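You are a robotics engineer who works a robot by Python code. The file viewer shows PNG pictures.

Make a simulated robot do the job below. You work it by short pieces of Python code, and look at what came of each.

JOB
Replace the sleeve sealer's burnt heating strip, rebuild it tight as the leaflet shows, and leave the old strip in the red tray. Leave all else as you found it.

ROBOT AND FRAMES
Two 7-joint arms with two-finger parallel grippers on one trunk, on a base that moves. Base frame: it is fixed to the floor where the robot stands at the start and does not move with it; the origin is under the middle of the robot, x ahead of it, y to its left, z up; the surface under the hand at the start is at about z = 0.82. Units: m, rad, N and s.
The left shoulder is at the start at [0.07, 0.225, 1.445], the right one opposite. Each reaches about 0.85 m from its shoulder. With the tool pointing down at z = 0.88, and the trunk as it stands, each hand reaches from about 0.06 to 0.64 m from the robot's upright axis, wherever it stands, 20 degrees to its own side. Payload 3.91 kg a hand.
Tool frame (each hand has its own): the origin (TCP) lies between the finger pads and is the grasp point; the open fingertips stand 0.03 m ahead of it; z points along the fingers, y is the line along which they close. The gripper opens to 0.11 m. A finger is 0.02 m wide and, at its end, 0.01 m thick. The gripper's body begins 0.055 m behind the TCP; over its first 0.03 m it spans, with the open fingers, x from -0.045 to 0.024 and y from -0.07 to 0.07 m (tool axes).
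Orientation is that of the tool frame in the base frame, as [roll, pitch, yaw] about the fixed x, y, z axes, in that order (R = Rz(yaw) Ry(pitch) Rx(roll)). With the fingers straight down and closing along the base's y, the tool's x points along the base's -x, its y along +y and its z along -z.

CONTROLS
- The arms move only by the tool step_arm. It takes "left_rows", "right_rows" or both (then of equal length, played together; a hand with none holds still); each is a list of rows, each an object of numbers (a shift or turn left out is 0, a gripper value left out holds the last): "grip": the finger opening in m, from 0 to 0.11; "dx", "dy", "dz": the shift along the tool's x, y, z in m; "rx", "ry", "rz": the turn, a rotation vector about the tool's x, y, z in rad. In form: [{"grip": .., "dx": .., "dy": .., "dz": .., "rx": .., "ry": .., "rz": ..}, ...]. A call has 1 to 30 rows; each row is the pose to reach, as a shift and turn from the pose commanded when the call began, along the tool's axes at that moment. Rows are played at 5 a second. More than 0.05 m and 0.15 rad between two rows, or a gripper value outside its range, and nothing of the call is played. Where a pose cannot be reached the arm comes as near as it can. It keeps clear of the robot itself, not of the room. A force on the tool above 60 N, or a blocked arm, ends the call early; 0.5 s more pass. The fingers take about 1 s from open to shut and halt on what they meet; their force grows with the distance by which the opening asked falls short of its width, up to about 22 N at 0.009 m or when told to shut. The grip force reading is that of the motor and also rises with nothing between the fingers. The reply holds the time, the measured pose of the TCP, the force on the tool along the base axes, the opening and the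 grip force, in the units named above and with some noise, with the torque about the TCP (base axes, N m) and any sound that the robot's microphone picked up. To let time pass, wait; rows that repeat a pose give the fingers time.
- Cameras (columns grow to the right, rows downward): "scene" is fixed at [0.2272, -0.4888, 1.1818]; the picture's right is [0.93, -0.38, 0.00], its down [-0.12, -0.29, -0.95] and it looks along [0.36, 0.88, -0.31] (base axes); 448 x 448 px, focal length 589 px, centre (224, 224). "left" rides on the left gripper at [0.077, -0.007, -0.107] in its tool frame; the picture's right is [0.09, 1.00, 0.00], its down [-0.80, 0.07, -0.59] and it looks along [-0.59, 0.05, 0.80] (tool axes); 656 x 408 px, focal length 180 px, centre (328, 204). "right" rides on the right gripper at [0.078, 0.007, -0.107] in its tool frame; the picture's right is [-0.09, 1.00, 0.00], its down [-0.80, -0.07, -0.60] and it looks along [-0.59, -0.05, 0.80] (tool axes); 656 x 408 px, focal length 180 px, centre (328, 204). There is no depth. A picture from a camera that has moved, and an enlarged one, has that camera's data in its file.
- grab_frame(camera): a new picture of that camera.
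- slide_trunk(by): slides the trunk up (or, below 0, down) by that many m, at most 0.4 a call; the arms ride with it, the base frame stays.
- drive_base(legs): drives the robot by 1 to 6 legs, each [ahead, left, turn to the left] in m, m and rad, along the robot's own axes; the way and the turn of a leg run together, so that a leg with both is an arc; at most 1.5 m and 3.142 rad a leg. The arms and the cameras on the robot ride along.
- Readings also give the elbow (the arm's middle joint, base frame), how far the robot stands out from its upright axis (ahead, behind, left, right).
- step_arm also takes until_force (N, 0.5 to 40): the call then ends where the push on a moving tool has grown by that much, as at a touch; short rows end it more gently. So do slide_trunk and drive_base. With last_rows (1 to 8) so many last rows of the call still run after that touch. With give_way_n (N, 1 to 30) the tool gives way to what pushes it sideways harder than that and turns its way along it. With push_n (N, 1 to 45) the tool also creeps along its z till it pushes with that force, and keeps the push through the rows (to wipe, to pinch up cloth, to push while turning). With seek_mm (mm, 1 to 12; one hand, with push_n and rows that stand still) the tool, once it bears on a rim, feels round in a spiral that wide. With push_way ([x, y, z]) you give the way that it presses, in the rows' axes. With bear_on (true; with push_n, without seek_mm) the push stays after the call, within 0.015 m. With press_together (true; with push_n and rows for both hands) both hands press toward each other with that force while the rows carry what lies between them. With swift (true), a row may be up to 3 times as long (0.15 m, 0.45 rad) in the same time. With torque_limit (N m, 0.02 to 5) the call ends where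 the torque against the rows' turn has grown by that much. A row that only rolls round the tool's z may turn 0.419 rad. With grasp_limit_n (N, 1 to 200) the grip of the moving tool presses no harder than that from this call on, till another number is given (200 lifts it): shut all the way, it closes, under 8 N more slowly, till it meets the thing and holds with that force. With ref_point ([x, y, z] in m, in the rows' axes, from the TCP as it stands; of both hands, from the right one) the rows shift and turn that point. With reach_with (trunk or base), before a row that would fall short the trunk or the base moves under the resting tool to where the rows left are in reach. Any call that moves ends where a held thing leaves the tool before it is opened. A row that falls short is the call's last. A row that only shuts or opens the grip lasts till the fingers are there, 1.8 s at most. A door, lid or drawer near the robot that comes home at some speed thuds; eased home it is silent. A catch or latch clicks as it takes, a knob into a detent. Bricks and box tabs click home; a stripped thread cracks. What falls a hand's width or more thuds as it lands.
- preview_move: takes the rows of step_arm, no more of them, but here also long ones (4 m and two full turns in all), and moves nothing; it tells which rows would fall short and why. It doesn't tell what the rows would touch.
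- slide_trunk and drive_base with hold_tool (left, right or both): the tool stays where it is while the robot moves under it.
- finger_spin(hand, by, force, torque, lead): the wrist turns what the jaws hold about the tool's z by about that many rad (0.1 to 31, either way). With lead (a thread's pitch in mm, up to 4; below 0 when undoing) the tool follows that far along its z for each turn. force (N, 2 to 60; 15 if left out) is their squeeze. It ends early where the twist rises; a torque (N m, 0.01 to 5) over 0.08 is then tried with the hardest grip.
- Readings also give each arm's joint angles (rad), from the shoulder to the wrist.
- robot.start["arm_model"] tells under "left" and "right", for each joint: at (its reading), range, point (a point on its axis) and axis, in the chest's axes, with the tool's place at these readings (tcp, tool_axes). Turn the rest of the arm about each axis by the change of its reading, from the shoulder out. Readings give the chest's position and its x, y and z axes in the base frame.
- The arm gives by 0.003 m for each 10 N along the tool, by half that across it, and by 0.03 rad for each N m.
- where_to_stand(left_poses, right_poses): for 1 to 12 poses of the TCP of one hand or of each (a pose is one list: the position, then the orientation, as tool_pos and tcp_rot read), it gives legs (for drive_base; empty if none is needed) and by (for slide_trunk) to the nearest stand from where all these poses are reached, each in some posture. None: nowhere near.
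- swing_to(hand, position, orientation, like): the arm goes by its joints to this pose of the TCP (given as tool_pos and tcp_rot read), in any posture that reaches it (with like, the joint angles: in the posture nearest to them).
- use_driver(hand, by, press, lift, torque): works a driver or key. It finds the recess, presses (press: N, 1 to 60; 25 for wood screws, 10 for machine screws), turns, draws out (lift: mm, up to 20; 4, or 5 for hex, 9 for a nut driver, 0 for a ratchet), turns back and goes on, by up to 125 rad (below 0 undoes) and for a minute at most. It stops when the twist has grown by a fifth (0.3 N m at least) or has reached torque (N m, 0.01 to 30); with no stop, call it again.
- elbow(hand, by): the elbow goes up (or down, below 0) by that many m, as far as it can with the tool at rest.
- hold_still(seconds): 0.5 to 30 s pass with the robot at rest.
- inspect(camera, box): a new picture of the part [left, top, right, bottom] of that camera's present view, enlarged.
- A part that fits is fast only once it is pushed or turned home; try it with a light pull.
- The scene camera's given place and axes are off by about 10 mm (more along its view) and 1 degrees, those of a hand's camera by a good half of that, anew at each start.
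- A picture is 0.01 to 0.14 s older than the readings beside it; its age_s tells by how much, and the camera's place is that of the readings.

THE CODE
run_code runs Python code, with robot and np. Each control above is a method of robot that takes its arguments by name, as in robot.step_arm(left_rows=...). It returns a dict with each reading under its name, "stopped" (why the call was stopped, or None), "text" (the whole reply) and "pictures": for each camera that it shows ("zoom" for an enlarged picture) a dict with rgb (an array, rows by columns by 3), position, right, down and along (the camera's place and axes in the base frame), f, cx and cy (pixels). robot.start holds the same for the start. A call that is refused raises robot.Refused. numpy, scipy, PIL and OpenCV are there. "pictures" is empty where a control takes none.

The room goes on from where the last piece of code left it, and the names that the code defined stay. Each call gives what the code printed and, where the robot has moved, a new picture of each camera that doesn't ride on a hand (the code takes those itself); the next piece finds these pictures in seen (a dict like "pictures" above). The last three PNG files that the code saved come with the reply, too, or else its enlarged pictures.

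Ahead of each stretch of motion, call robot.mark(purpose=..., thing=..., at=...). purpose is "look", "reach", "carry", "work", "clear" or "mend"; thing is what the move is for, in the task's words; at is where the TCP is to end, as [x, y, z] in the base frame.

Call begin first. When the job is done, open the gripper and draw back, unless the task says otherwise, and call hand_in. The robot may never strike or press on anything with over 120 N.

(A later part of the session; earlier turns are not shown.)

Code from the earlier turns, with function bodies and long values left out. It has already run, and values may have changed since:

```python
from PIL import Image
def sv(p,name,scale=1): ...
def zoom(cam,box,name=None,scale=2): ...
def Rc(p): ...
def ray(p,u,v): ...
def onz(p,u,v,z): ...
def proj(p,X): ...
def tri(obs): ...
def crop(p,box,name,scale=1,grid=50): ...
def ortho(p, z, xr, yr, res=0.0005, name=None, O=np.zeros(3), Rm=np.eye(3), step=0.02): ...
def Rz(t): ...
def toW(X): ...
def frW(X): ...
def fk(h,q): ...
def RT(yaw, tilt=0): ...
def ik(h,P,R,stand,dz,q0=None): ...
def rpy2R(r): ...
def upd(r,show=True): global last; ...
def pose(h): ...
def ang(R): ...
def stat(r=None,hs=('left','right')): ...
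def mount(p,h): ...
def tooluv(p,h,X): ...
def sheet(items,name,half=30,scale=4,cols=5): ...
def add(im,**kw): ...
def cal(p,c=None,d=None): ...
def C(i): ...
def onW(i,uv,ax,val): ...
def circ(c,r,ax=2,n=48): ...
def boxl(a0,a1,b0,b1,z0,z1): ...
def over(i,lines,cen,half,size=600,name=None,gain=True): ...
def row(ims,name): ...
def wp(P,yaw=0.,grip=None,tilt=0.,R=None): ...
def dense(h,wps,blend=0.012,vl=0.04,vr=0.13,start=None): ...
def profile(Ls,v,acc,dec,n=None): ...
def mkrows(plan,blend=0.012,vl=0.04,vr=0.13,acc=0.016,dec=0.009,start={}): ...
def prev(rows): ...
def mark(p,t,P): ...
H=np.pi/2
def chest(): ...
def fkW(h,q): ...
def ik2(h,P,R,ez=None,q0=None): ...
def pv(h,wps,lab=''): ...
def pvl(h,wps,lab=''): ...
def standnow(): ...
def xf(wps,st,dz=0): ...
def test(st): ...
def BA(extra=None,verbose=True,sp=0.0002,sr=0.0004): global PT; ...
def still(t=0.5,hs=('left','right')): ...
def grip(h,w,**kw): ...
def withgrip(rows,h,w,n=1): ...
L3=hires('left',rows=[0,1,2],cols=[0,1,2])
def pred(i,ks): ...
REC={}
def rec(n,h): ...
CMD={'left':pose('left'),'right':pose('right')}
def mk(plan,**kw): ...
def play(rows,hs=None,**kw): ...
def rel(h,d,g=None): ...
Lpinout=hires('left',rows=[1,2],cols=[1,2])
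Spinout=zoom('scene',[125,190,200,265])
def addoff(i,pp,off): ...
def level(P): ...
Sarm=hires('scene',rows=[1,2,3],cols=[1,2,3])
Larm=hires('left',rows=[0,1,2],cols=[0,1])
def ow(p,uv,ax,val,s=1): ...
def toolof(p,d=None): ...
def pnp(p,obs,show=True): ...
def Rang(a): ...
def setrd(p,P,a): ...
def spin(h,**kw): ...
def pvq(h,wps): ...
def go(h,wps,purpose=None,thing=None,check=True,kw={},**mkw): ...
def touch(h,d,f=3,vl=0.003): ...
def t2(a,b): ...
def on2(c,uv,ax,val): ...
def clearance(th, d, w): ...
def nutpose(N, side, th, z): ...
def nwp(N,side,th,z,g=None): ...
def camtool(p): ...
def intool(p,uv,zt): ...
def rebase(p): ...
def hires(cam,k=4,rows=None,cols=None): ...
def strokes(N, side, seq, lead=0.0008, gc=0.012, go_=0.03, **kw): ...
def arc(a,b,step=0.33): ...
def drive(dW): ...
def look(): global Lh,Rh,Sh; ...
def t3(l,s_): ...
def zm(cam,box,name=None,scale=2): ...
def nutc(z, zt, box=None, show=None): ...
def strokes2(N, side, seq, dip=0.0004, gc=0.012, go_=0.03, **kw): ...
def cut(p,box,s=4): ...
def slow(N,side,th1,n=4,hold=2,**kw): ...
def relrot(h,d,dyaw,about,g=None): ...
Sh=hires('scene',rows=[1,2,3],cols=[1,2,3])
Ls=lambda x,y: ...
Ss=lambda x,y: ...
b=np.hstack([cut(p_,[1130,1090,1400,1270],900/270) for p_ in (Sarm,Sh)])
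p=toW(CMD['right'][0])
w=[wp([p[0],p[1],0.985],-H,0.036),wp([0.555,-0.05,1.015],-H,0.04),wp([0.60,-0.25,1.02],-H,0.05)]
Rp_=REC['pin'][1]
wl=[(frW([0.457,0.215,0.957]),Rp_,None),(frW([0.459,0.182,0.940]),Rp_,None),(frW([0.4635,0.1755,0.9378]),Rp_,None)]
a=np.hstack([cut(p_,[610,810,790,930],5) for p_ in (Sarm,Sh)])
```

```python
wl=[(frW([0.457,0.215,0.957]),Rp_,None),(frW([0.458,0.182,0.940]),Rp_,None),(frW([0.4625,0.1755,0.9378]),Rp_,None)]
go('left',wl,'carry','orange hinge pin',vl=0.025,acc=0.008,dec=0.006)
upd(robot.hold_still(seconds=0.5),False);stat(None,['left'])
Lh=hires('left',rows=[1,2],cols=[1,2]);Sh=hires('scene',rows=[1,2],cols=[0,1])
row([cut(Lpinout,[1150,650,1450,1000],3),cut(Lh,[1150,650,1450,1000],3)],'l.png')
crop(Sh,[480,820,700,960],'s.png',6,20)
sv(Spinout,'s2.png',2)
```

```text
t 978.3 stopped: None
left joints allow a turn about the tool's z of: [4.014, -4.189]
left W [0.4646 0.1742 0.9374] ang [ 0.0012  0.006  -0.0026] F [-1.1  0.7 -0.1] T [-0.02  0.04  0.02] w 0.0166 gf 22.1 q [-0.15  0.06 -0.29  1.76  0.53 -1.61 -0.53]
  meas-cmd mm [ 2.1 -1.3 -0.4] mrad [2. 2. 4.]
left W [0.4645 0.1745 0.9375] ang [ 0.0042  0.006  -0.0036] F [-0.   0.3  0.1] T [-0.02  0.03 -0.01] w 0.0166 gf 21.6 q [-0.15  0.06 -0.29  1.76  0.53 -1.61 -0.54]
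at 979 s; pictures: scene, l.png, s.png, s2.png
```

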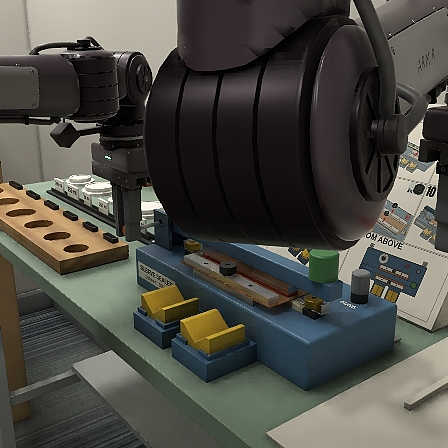

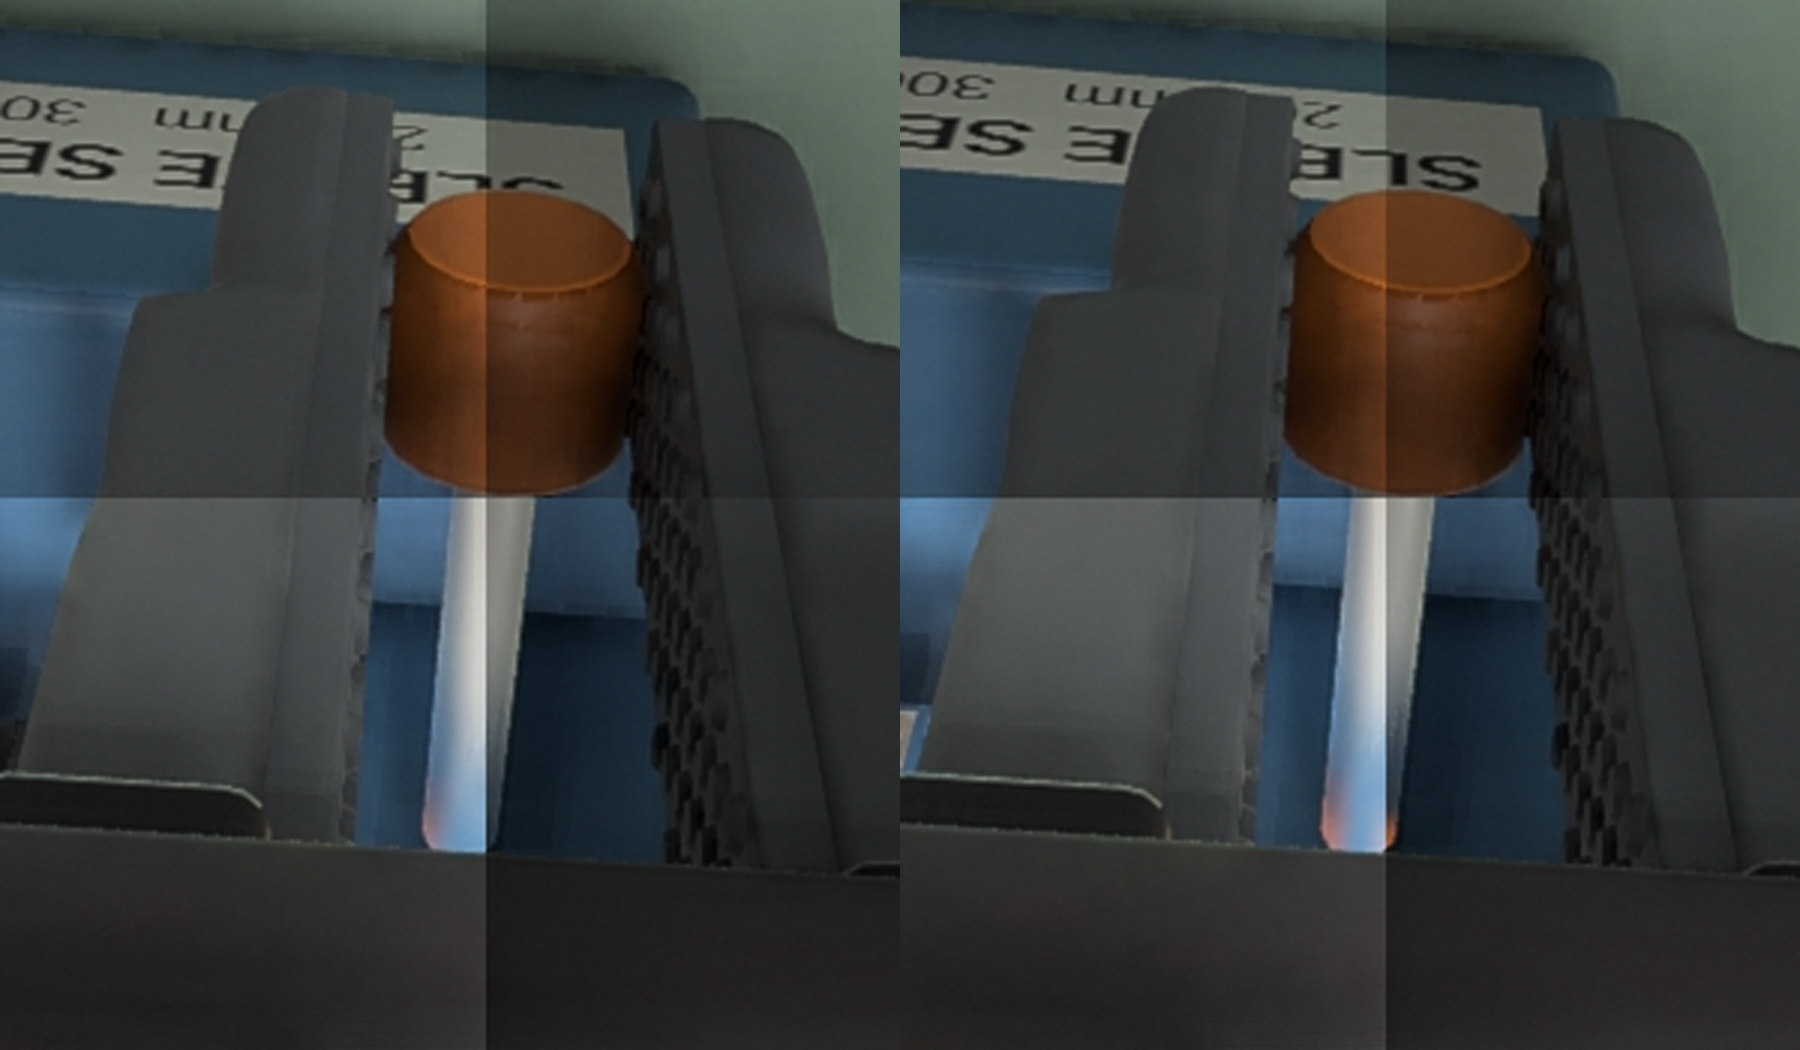

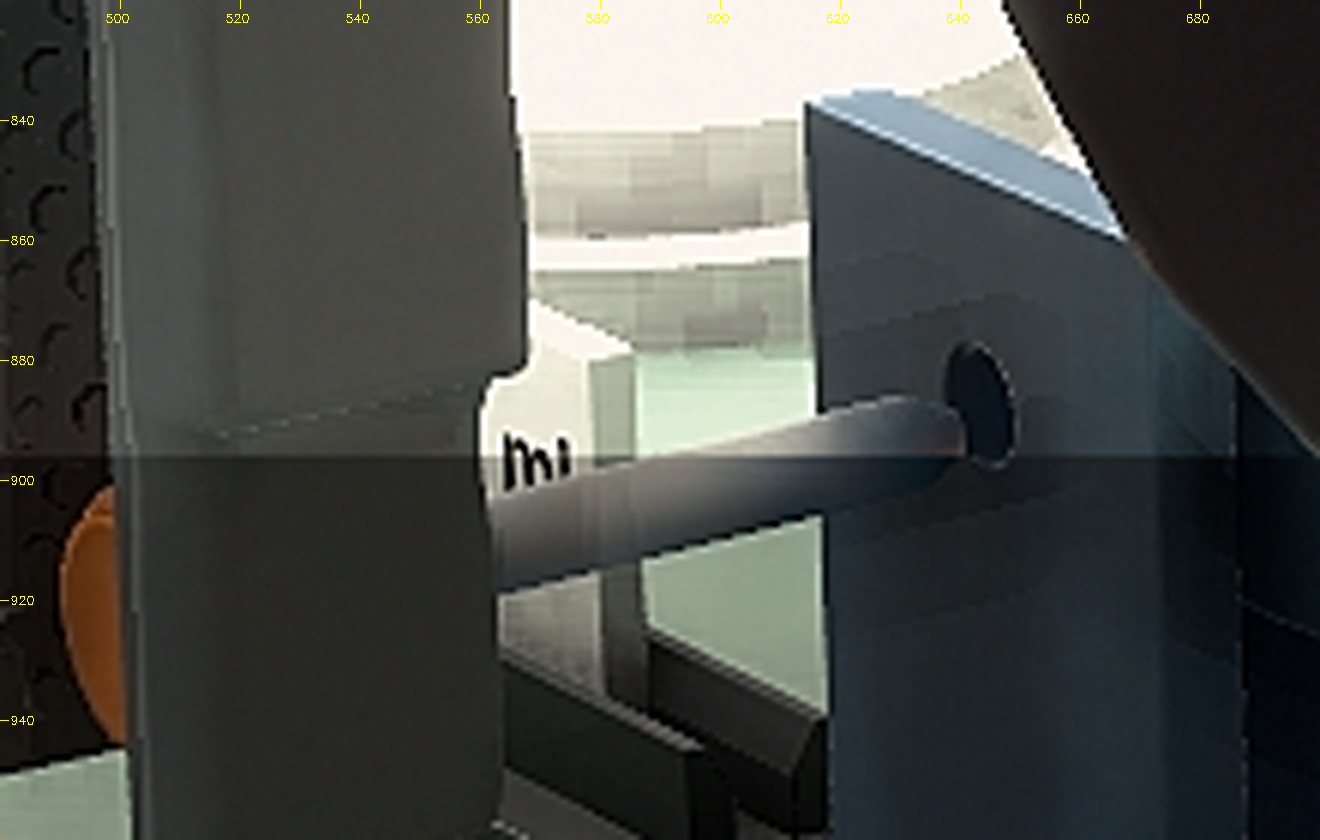

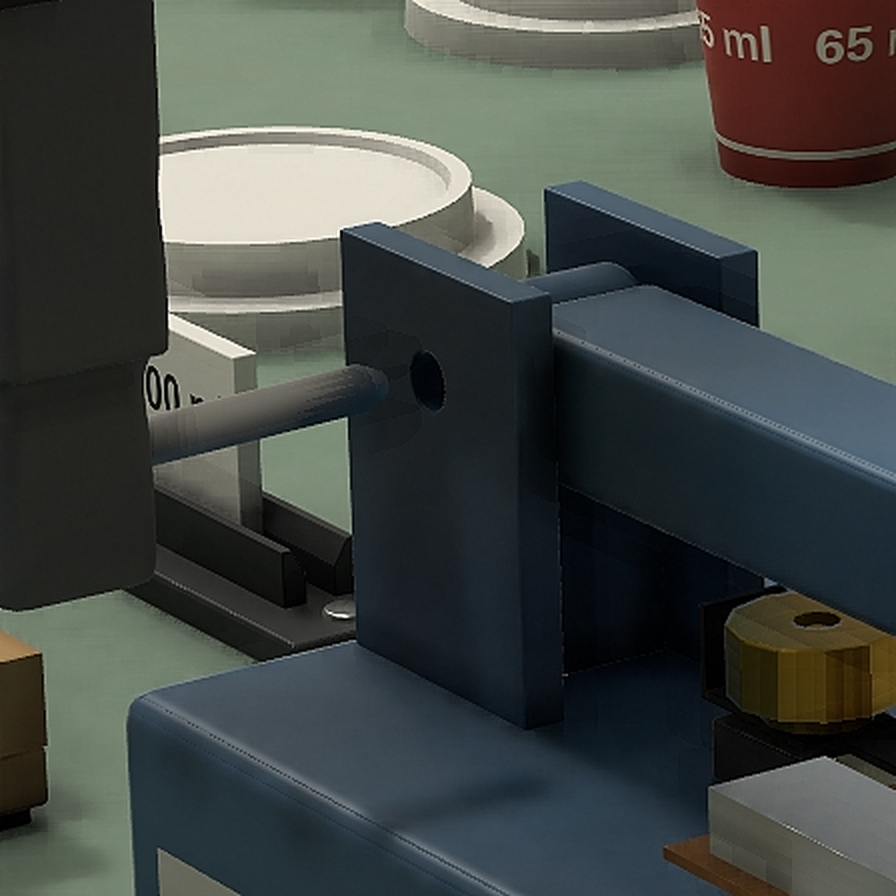

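```python
def plane(p,u1,u2):
    o,d1=ray(C(p),*u1);_,d2=ray(C(p),*u2);n=np.cross(d1,d2);n/=np.linalg.norm(n);return toW(o),toW(n)
o1,n1=plane(Lh,(1150+(1393-900)/3,650+505/3),(1150+(1360-900)/3,650+820/3))
o2,n2=plane(Sh,(480+500/6,820+546/6),(480+880/6,820+452/6))
for a in (0.48,0.5,0.515,0.5194,0.55):
    A=np.array([n1[1:],n2[1:]]);b=np.array([n1@o1-n1[0]*a,n2@o2-n2[0]*a]);print(a,np.round(np.linalg.solve(A,b),4))
print('hole in scene at a=.5194',onW(Sh,(480+980/6,820+404/6),0,0.5194))
print('tip',onW(Sh,(480+963/6,820+432/6),1,0.1745))
print('sealer corner check', onW(Lh,(1150+(1612-900)/3,650+70/3),2,0.8200), onW(Lpinout,(1150+(695)/3,650+88/3),2,0.8200))
```

```text
0.48 [0.1745 0.9167]
0.5 [0.1747 0.9171]
0.515 [0.1747 0.9175]
0.5194 [0.1748 0.9176]
0.55 [0.1749 0.9183]
hole in scene at a=.5194 [0.5194 0.1763 0.9185]
tip [0.517  0.1745 0.9176]
sealer corner check [0.4897 0.1999 0.82  ] [0.4898 0.1984 0.82  ]
at 979 s; pictures: none, as the robot has not moved
```

```python
mark('work','orange hinge pin',[0.5084,0.1757,0.938])
r=play(mk({'left':[rel('left',[0.001,0.0011,0.0008]),rel('left',[0.020,0.0011,0.0008])]},vl=0.004,acc=0.002,dec=0.002,blend=0.0005),until_force=6)
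Lh=hires('left',rows=[1,2],cols=[1,2]);Sh=hires('scene',rows=[1,2],cols=[0,1])
row([cut(Lh,[1150,650,1450,1000],2.4),cut(Sh,[500,820,700,960],6)],'s.png')
```

```text
t 980.8 stopped: None
left joints allow a turn about the tool's z of: [4.014, -4.189]
left W [0.4833 0.1751 0.9398] ang [ 0.0042  0.006  -0.0036] F [ 0.3  0.7 -0.5] T [ 0.01  0.01 -0.01] w 0.0166 gf 21.7 q [-0.09  0.05 -0.29  1.71  0.52 -1.62 -0.52]
  meas-cmd mm [ 0.8 -1.5  1.2] mrad [1. 2. 7.]
at 981 s; pictures: scene, s.png
```

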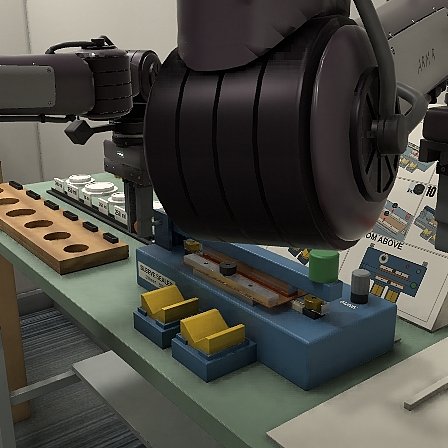

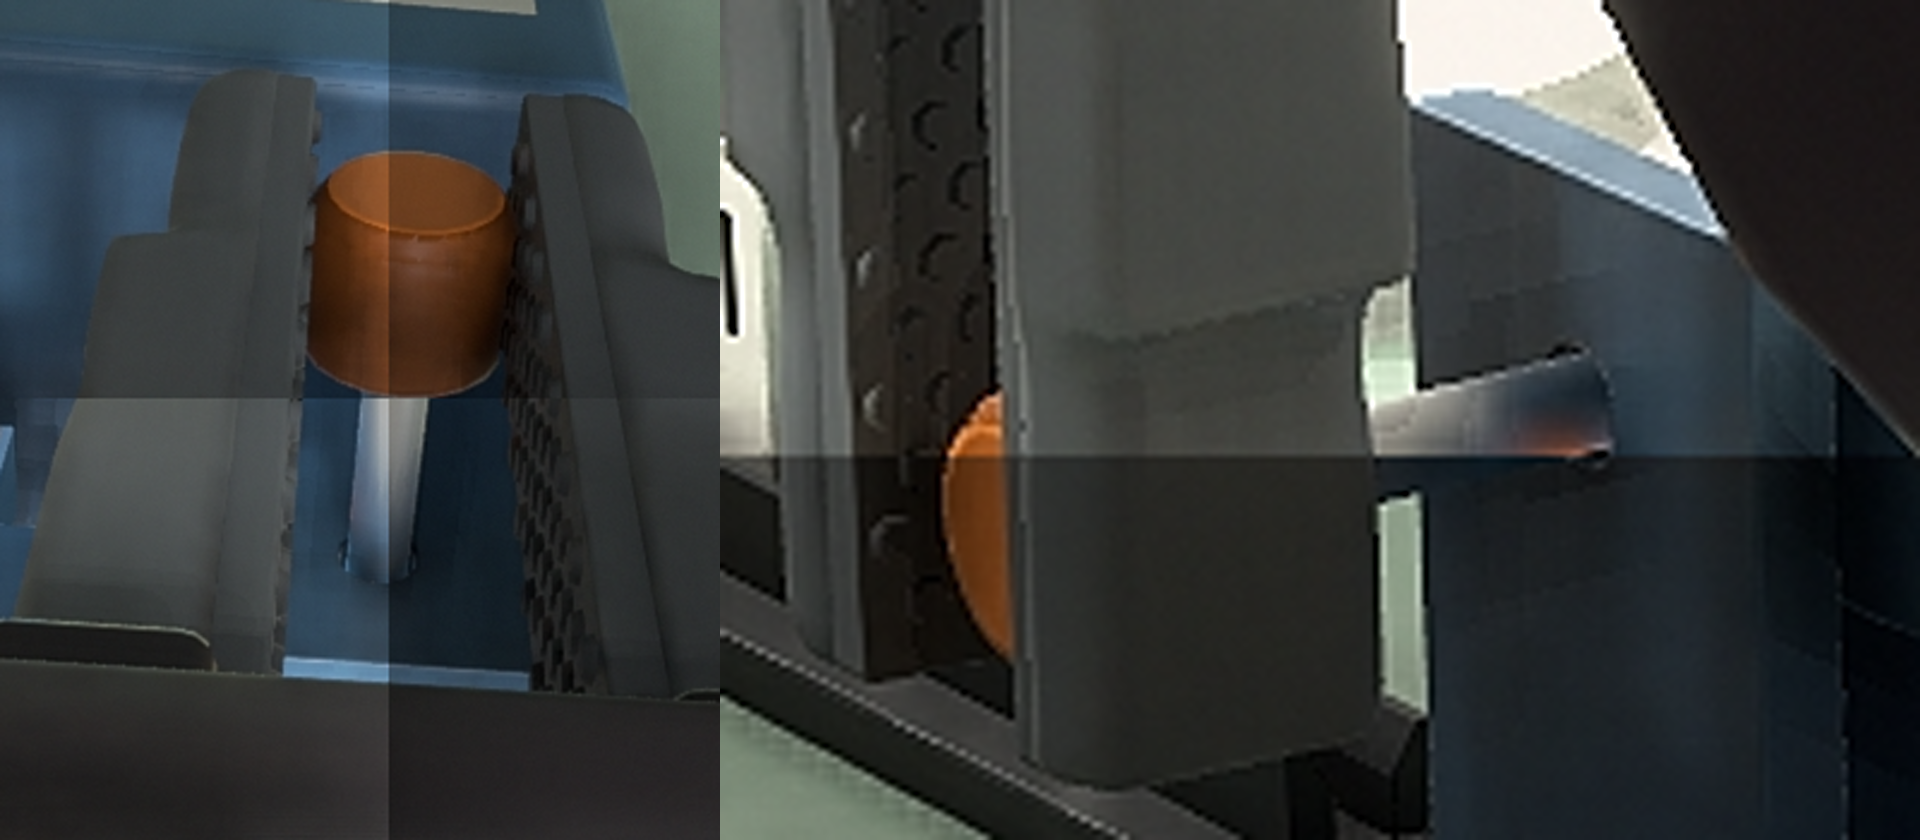

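```python
r=play(mk({'left':[rel('left',[0.0295,0.0002,-0.0003])]},vl=0.004,acc=0.002,dec=0.002),until_force=12)
print([l for l in r['text'].split('\n') if 'sound' in l or 'click' in l or 'heard' in l])
upd(robot.hold_still(seconds=0.5),False);stat(None,['left'])
Lh=hires('left',rows=[1,2],cols=[1,2]);Sh=hires('scene',rows=[1,2],cols=[0,1])
row([cut(L3,[1150,650,1450,1000],3),cut(Lh,[1150,650,1450,1000],3)],'l.png')
```

```text
t 982.9 stopped: None
left joints allow a turn about the tool's z of: [4.014, -4.363]
left W [0.5088 0.1759 0.9374] ang [ 0.0003  0.014  -0.0066] F [-8.1  0.3  0.3] T [ 0.02  0.18 -0.03] w 0.0166 gf 22.2 q [ 0.    0.02 -0.29  1.61  0.51 -1.62 -0.51]
  meas-cmd mm [-3.2 -0.9 -0.9] mrad [-2. 10.  3.]
[]
left W [0.5089 0.1759 0.9374] ang [ 0.0003  0.014  -0.0066] F [-8.1  0.6  1.6] T [-0.03  0.12 -0.01] w 0.0166 gf 22.1 q [ 0.    0.02 -0.29  1.61  0.51 -1.62 -0.51]
at 983 s; pictures: scene, l.png
```

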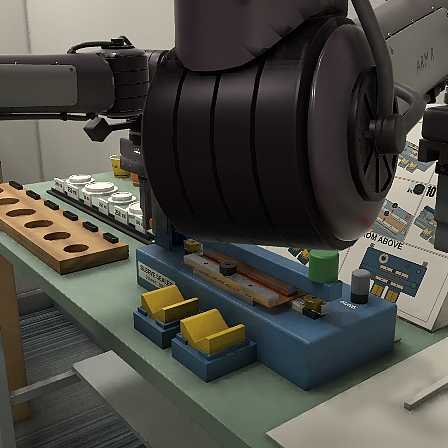

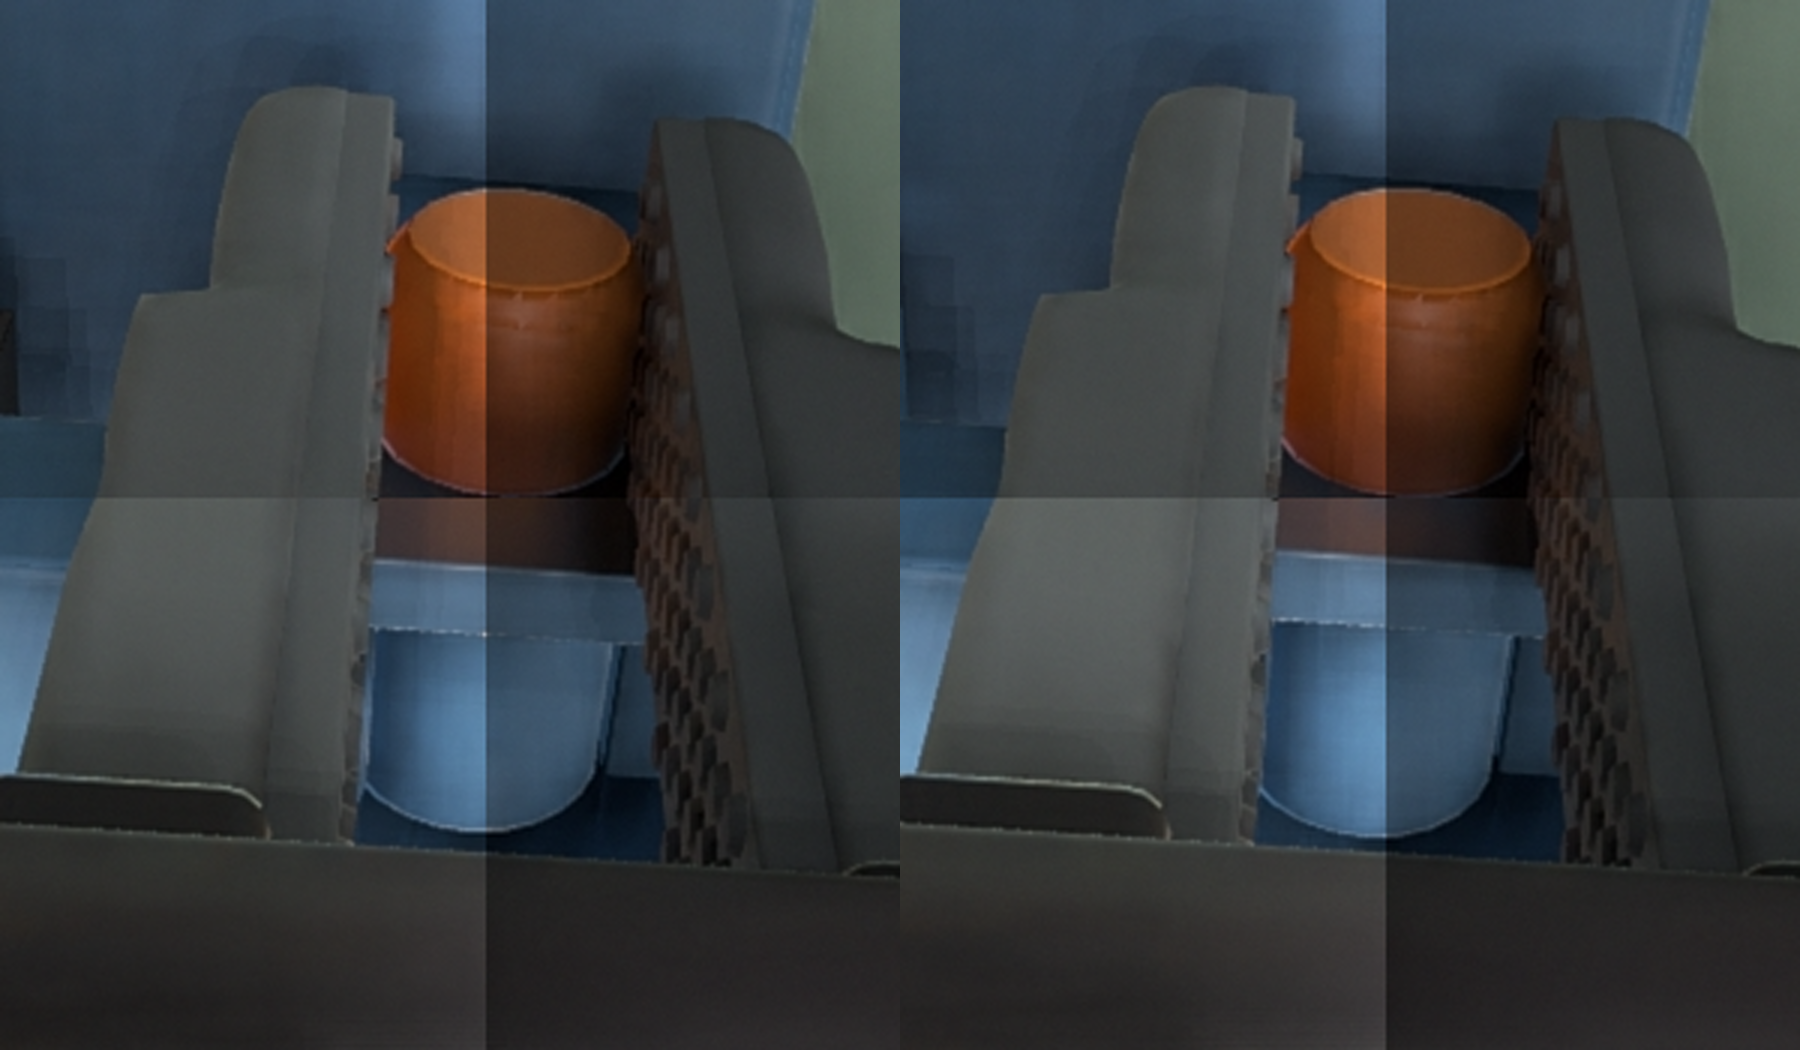

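```python
Lin=Lh
r=play(mk({'left':[rel('left',[-0.0032,0,0])]},vl=0.002,acc=0.002,dec=0.002))
r=play({'left_rows':[{'dx':0.0008},{'dx':0.0016},{'dx':0.0016},{'dx':0.0016}]},until_force=2.5)
print([l for l in r['text'].split('\n') if 'mean' in l])
Lh=hires('left',rows=[1,2],cols=[1,2])
row([cut(p_,[1230,690,1400,950],3.5) for p_ in (L3,Lin,Lh)],'l.png')
```

```text
t 984.2 stopped: None
left joints allow a turn about the tool's z of: [4.014, -4.363]
left W [0.5088 0.176  0.9373] ang [-0.0017  0.014  -0.0066] F [-5.4  0.4  1.1] T [-0.05  0.14 -0.02] w 0.0166 gf 21.9 q [-0.    0.02 -0.29  1.62  0.51 -1.62 -0.52]
  meas-cmd mm [-0.  -0.8 -1. ] mrad [-2. 10.  1.]
t 985.2 stopped: None
left joints allow a turn about the tool's z of: [4.014, -4.363]
left W [0.5087 0.1765 0.9374] ang [-0.0017  0.011  -0.0066] F [-2.8 -1.  -0.3] T [-0.    0.07 -0.02] w 0.0166 gf 22.2 q [-0.01  0.02 -0.28  1.62  0.5  -1.62 -0.52]
  meas-cmd mm [ 1.5 -0.3 -0.9] mrad [-2.  7.  1.]
['left_mean force: [-2.26, -1.96, -0.57]', 'right_mean force: [0.23, -0.21, 0.29]']
at 985 s; pictures: scene, l.png
```

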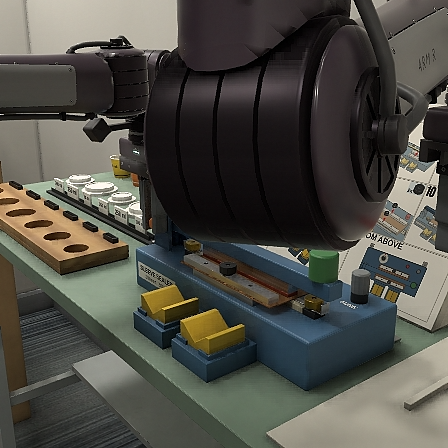

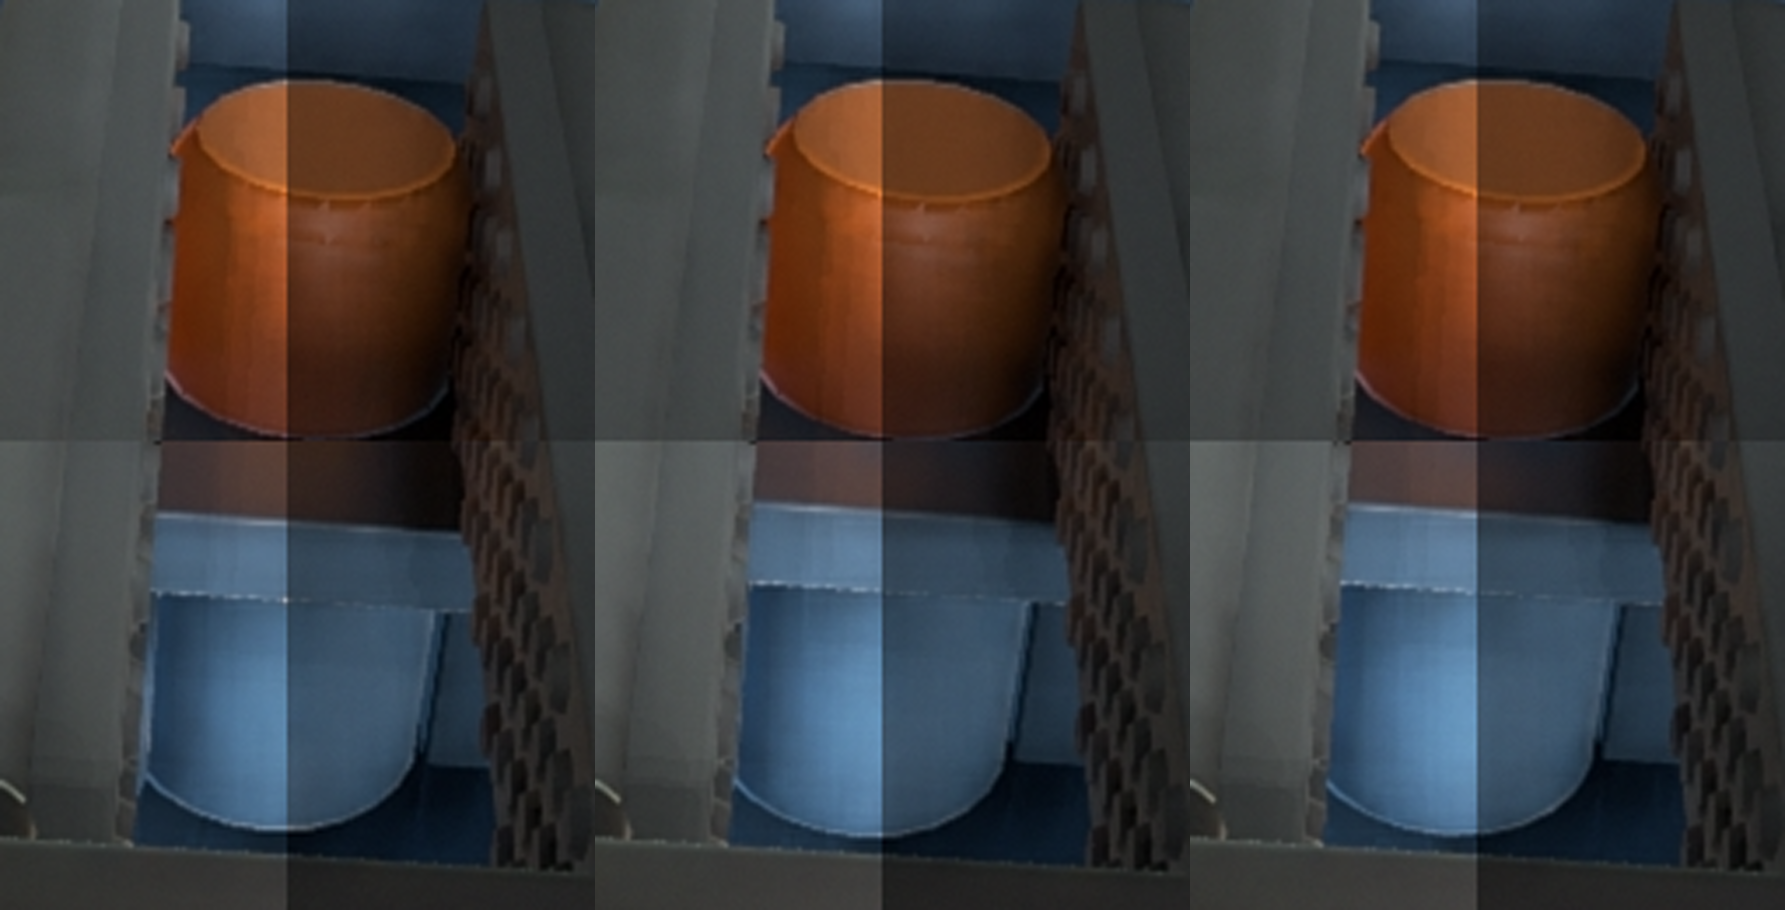

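```python
r=play({'left_rows':[{'dx':0.0012},{'dx':0.0025},{'dx':0.0025},{'dx':0.0025},{'dx':0.0025}]},until_force=5)
print([l for l in r['text'].split('\n') if 'mean' in l])
Lh=hires('left',rows=[1,2],cols=[1,2])
row([cut(p_,[1230,690,1400,950],3.5) for p_ in (L3,Lin,Lh)],'l.png')
```

```text
t 986.6 stopped: None
left joints allow a turn about the tool's z of: [4.014, -4.189]
left W [0.5061 0.1767 0.9385] ang [-0.0018  0.009  -0.0046] F [ 0.  -1.4 -1.2] T [-0.02  0.01 -0.04] w 0.0166 gf 22.1 q [-0.02  0.03 -0.29  1.64  0.51 -1.62 -0.52]
  meas-cmd mm [ 1.4 -0.1  0.2] mrad [0. 5. 1.]
['left_mean force: [0.63, -1.27, -0.46]', 'right_mean force: [0.07, 0.07, 0.38]']
at 987 s; pictures: scene, l.png
```

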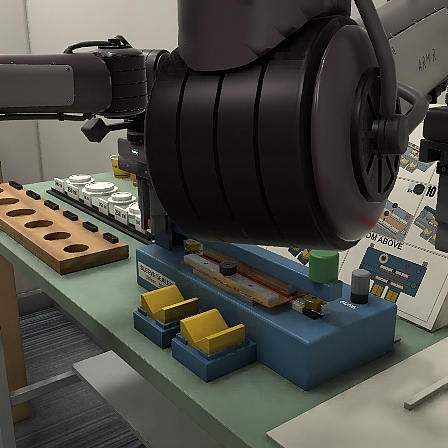

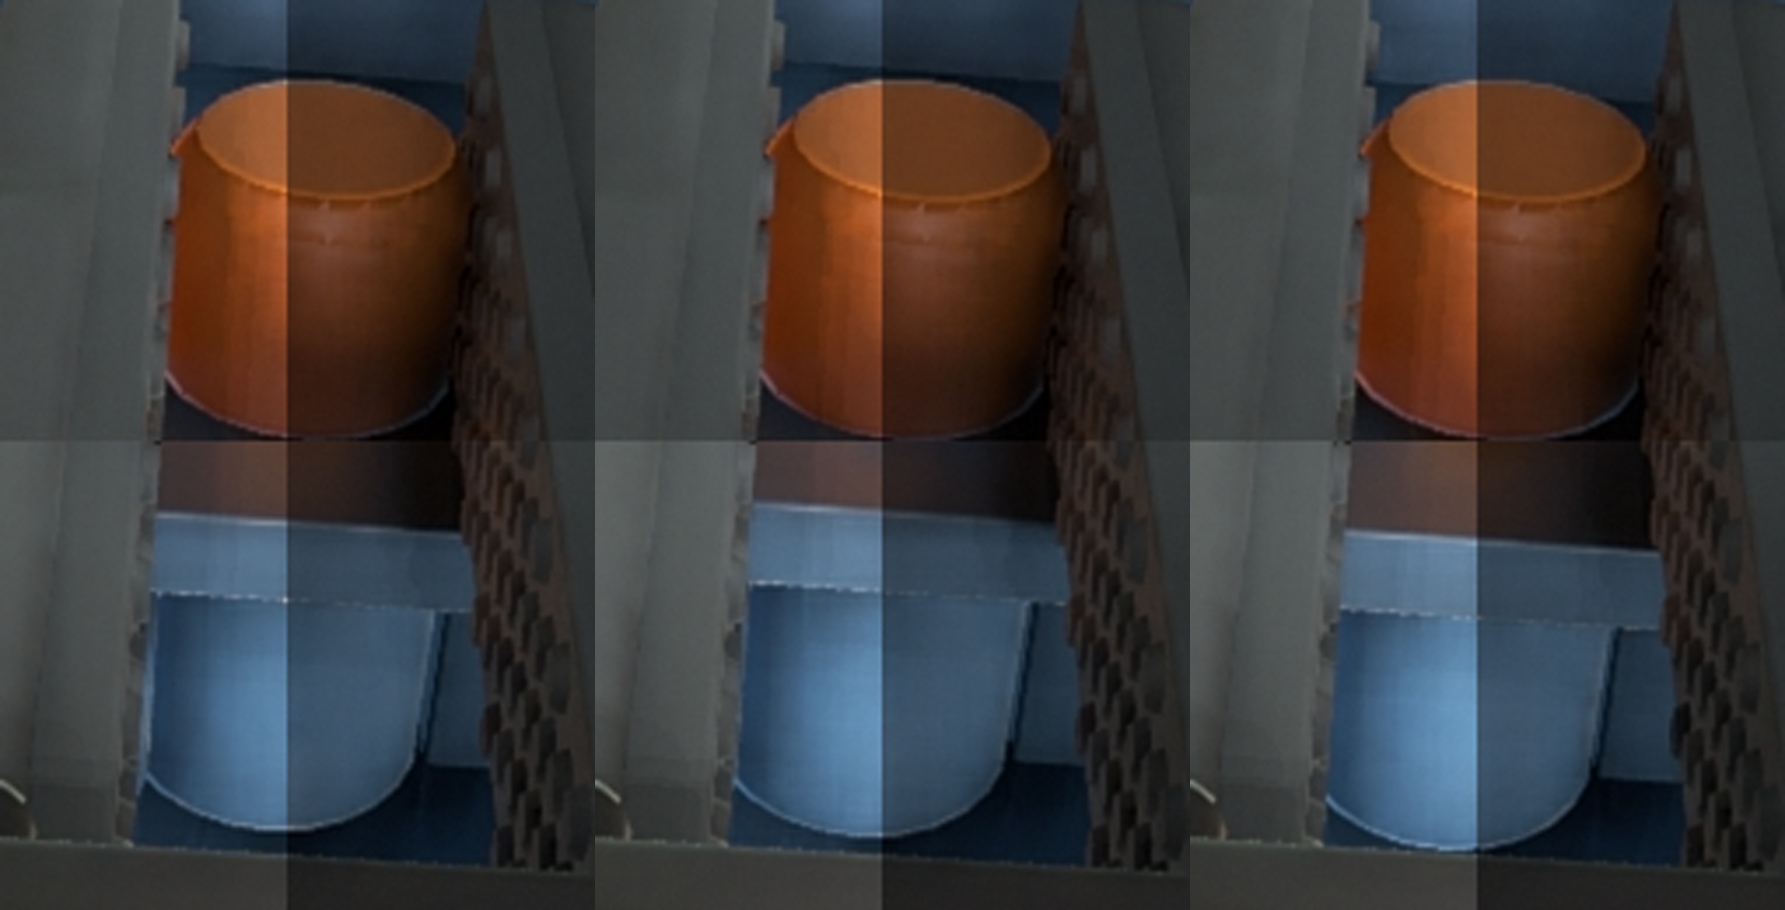

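```python
mark('work','orange hinge pin',[0.509,0.176,0.9378])
r=play(mk({'left':[rel('left',[0.0135,-0.0003,0])]},vl=0.003,acc=0.002,dec=0.001),until_force=16)
print(r['text'])
Lh=hires('left',rows=[1,2],cols=[1,2])
row([cut(p_,[1230,690,1400,950],3.5) for p_ in (L3,Lin,Lh)],'l.png')
```

```text
t 988.3 stopped: stopped in row 6 (left hand): the force on the tool changed by as much as was asked; the commanded pose now lies on the row's line, as far along as the tool got
left joints allow a turn about the tool's z of: [4.014, -4.363] | stopped in row 6 (left hand): the force on the tool changed by as much as was asked; the commanded pose now lies on the row's line, as far along as the tool got
left W [0.5082 0.1759 0.9381] ang [ 0.0013  0.013  -0.0066] F [-4.8 -0.9  2.2] T [0.01 0.11 0.  ] w 0.0166 gf 21.8 q [-0.    0.02 -0.28  1.61  0.5  -1.62 -0.51]
  meas-cmd mm [0. 0. 0.] mrad [0. 0. 0.]
clock: 988.3
left_tool_pos: [0.4437, 0.3039, 0.9381]
left_tcp_rot: [-3.135, -0.013, -2.873]
left_ft_force: [-4.4, -2.1, 2.2]
left_torque: [-0.02, 0.11, 0.0]
left_grip_width: 0.0166
left_grasp_force: 21.8
left_joint angles: [-0.002, 0.021, -0.283, 1.613, 0.503, -1.623, -0.513]
left_elbow: [0.1146, 0.1785, 1.1362]
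right_tool_pos: [0.6443, -0.0815, 1.0191]
right_tcp_rot: [3.138, 0.0, 1.839]
right_ft_force: [0.2, -0.7, -0.5]
right_torque: [-0.04, -0.01, 0.01]
right_grip_width: 0.0496
right_grasp_force: 0.1
right_joint angles: [-0.141, 0.126, -0.026, 1.963, 0.464, -1.841, 1.464]
right_elbow: [0.3415, -0.2608, 1.1388]
left joints allow a turn about the tool's z of: [4.014, -4.363]
trunk travel left (down, up): [-0.932, 0.008]
robot x, y, heading: [0.1663, -0.0646, 0.563]
stands out: [0.483, 0.265, 0.283, 0.321]
chest position: [0.1653, -0.0628, 1.4366]
chest axes: [[0.8452, 0.5345, -0.0011], [-0.5345, 0.8452, 0.0002], [0.0011, 0.0004, 1.0]]
stopped in row 6 (left hand): the force on the tool changed by as much as was asked; the commanded pose now lies on the row's line, as far along as the tool got
at 988 s; pictures: scene, l.png
```

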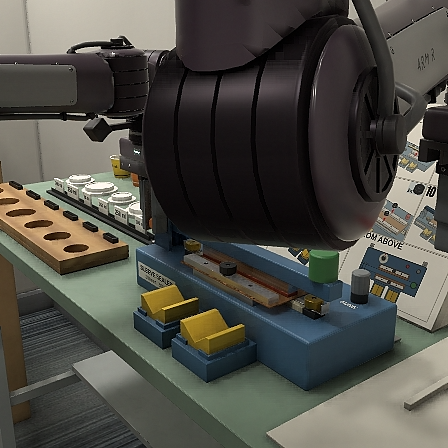

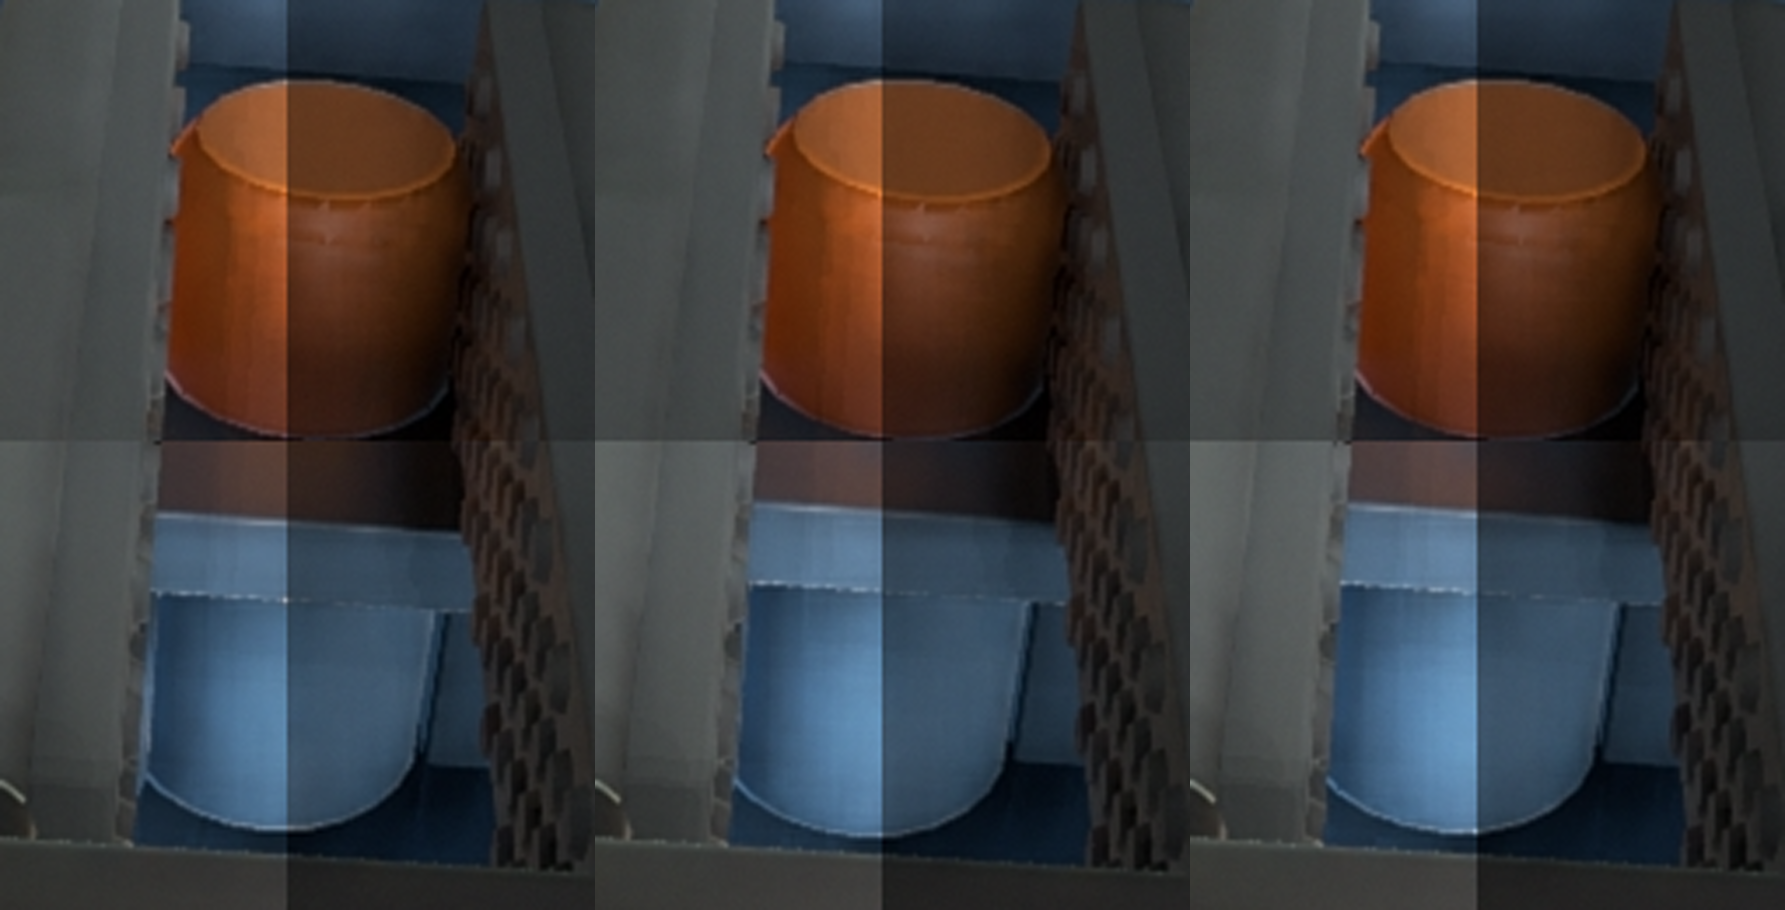

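```python
r=play({'left_rows':[{'dx':0.0015},{'dx':0.003},{'dx':0.0045},{'dx':0.0045},{'dx':0.0045},{'dx':0.0045}]},until_force=8)
print([l for l in r['text'].split('\n') if 'mean' in l])
Lh=hires('left',rows=[1,2],cols=[1,2])
row([cut(p_,[1230,690,1400,950],3.5) for p_ in (L3,Lin,Lh)],'l.png')
Rh=hires('right',rows=[0,1,2],cols=[0,1,2,3]);crop(Rh,[0,0,2624,1224],'r.png',0.7,200)
```

```text
t 990.2 stopped: None
left joints allow a turn about the tool's z of: [4.014, -4.363]
left W [0.5057 0.176  0.9392] ang [-0.0098  0.002  -0.0046] F [ 1.  -1.4  0.9] T [-0.08 -0.01 -0.07] w 0.0166 gf 22.0 q [-0.02  0.02 -0.28  1.64  0.5  -1.61 -0.52]
  meas-cmd mm [1.9 0.1 1. ] mrad [  2. -11. -11.]
['left_mean force: [0.25, -0.11, 0.43]', 'right_mean force: [0.01, -0.17, 0.08]']
at 990 s; pictures: scene, l.png, r.png
```

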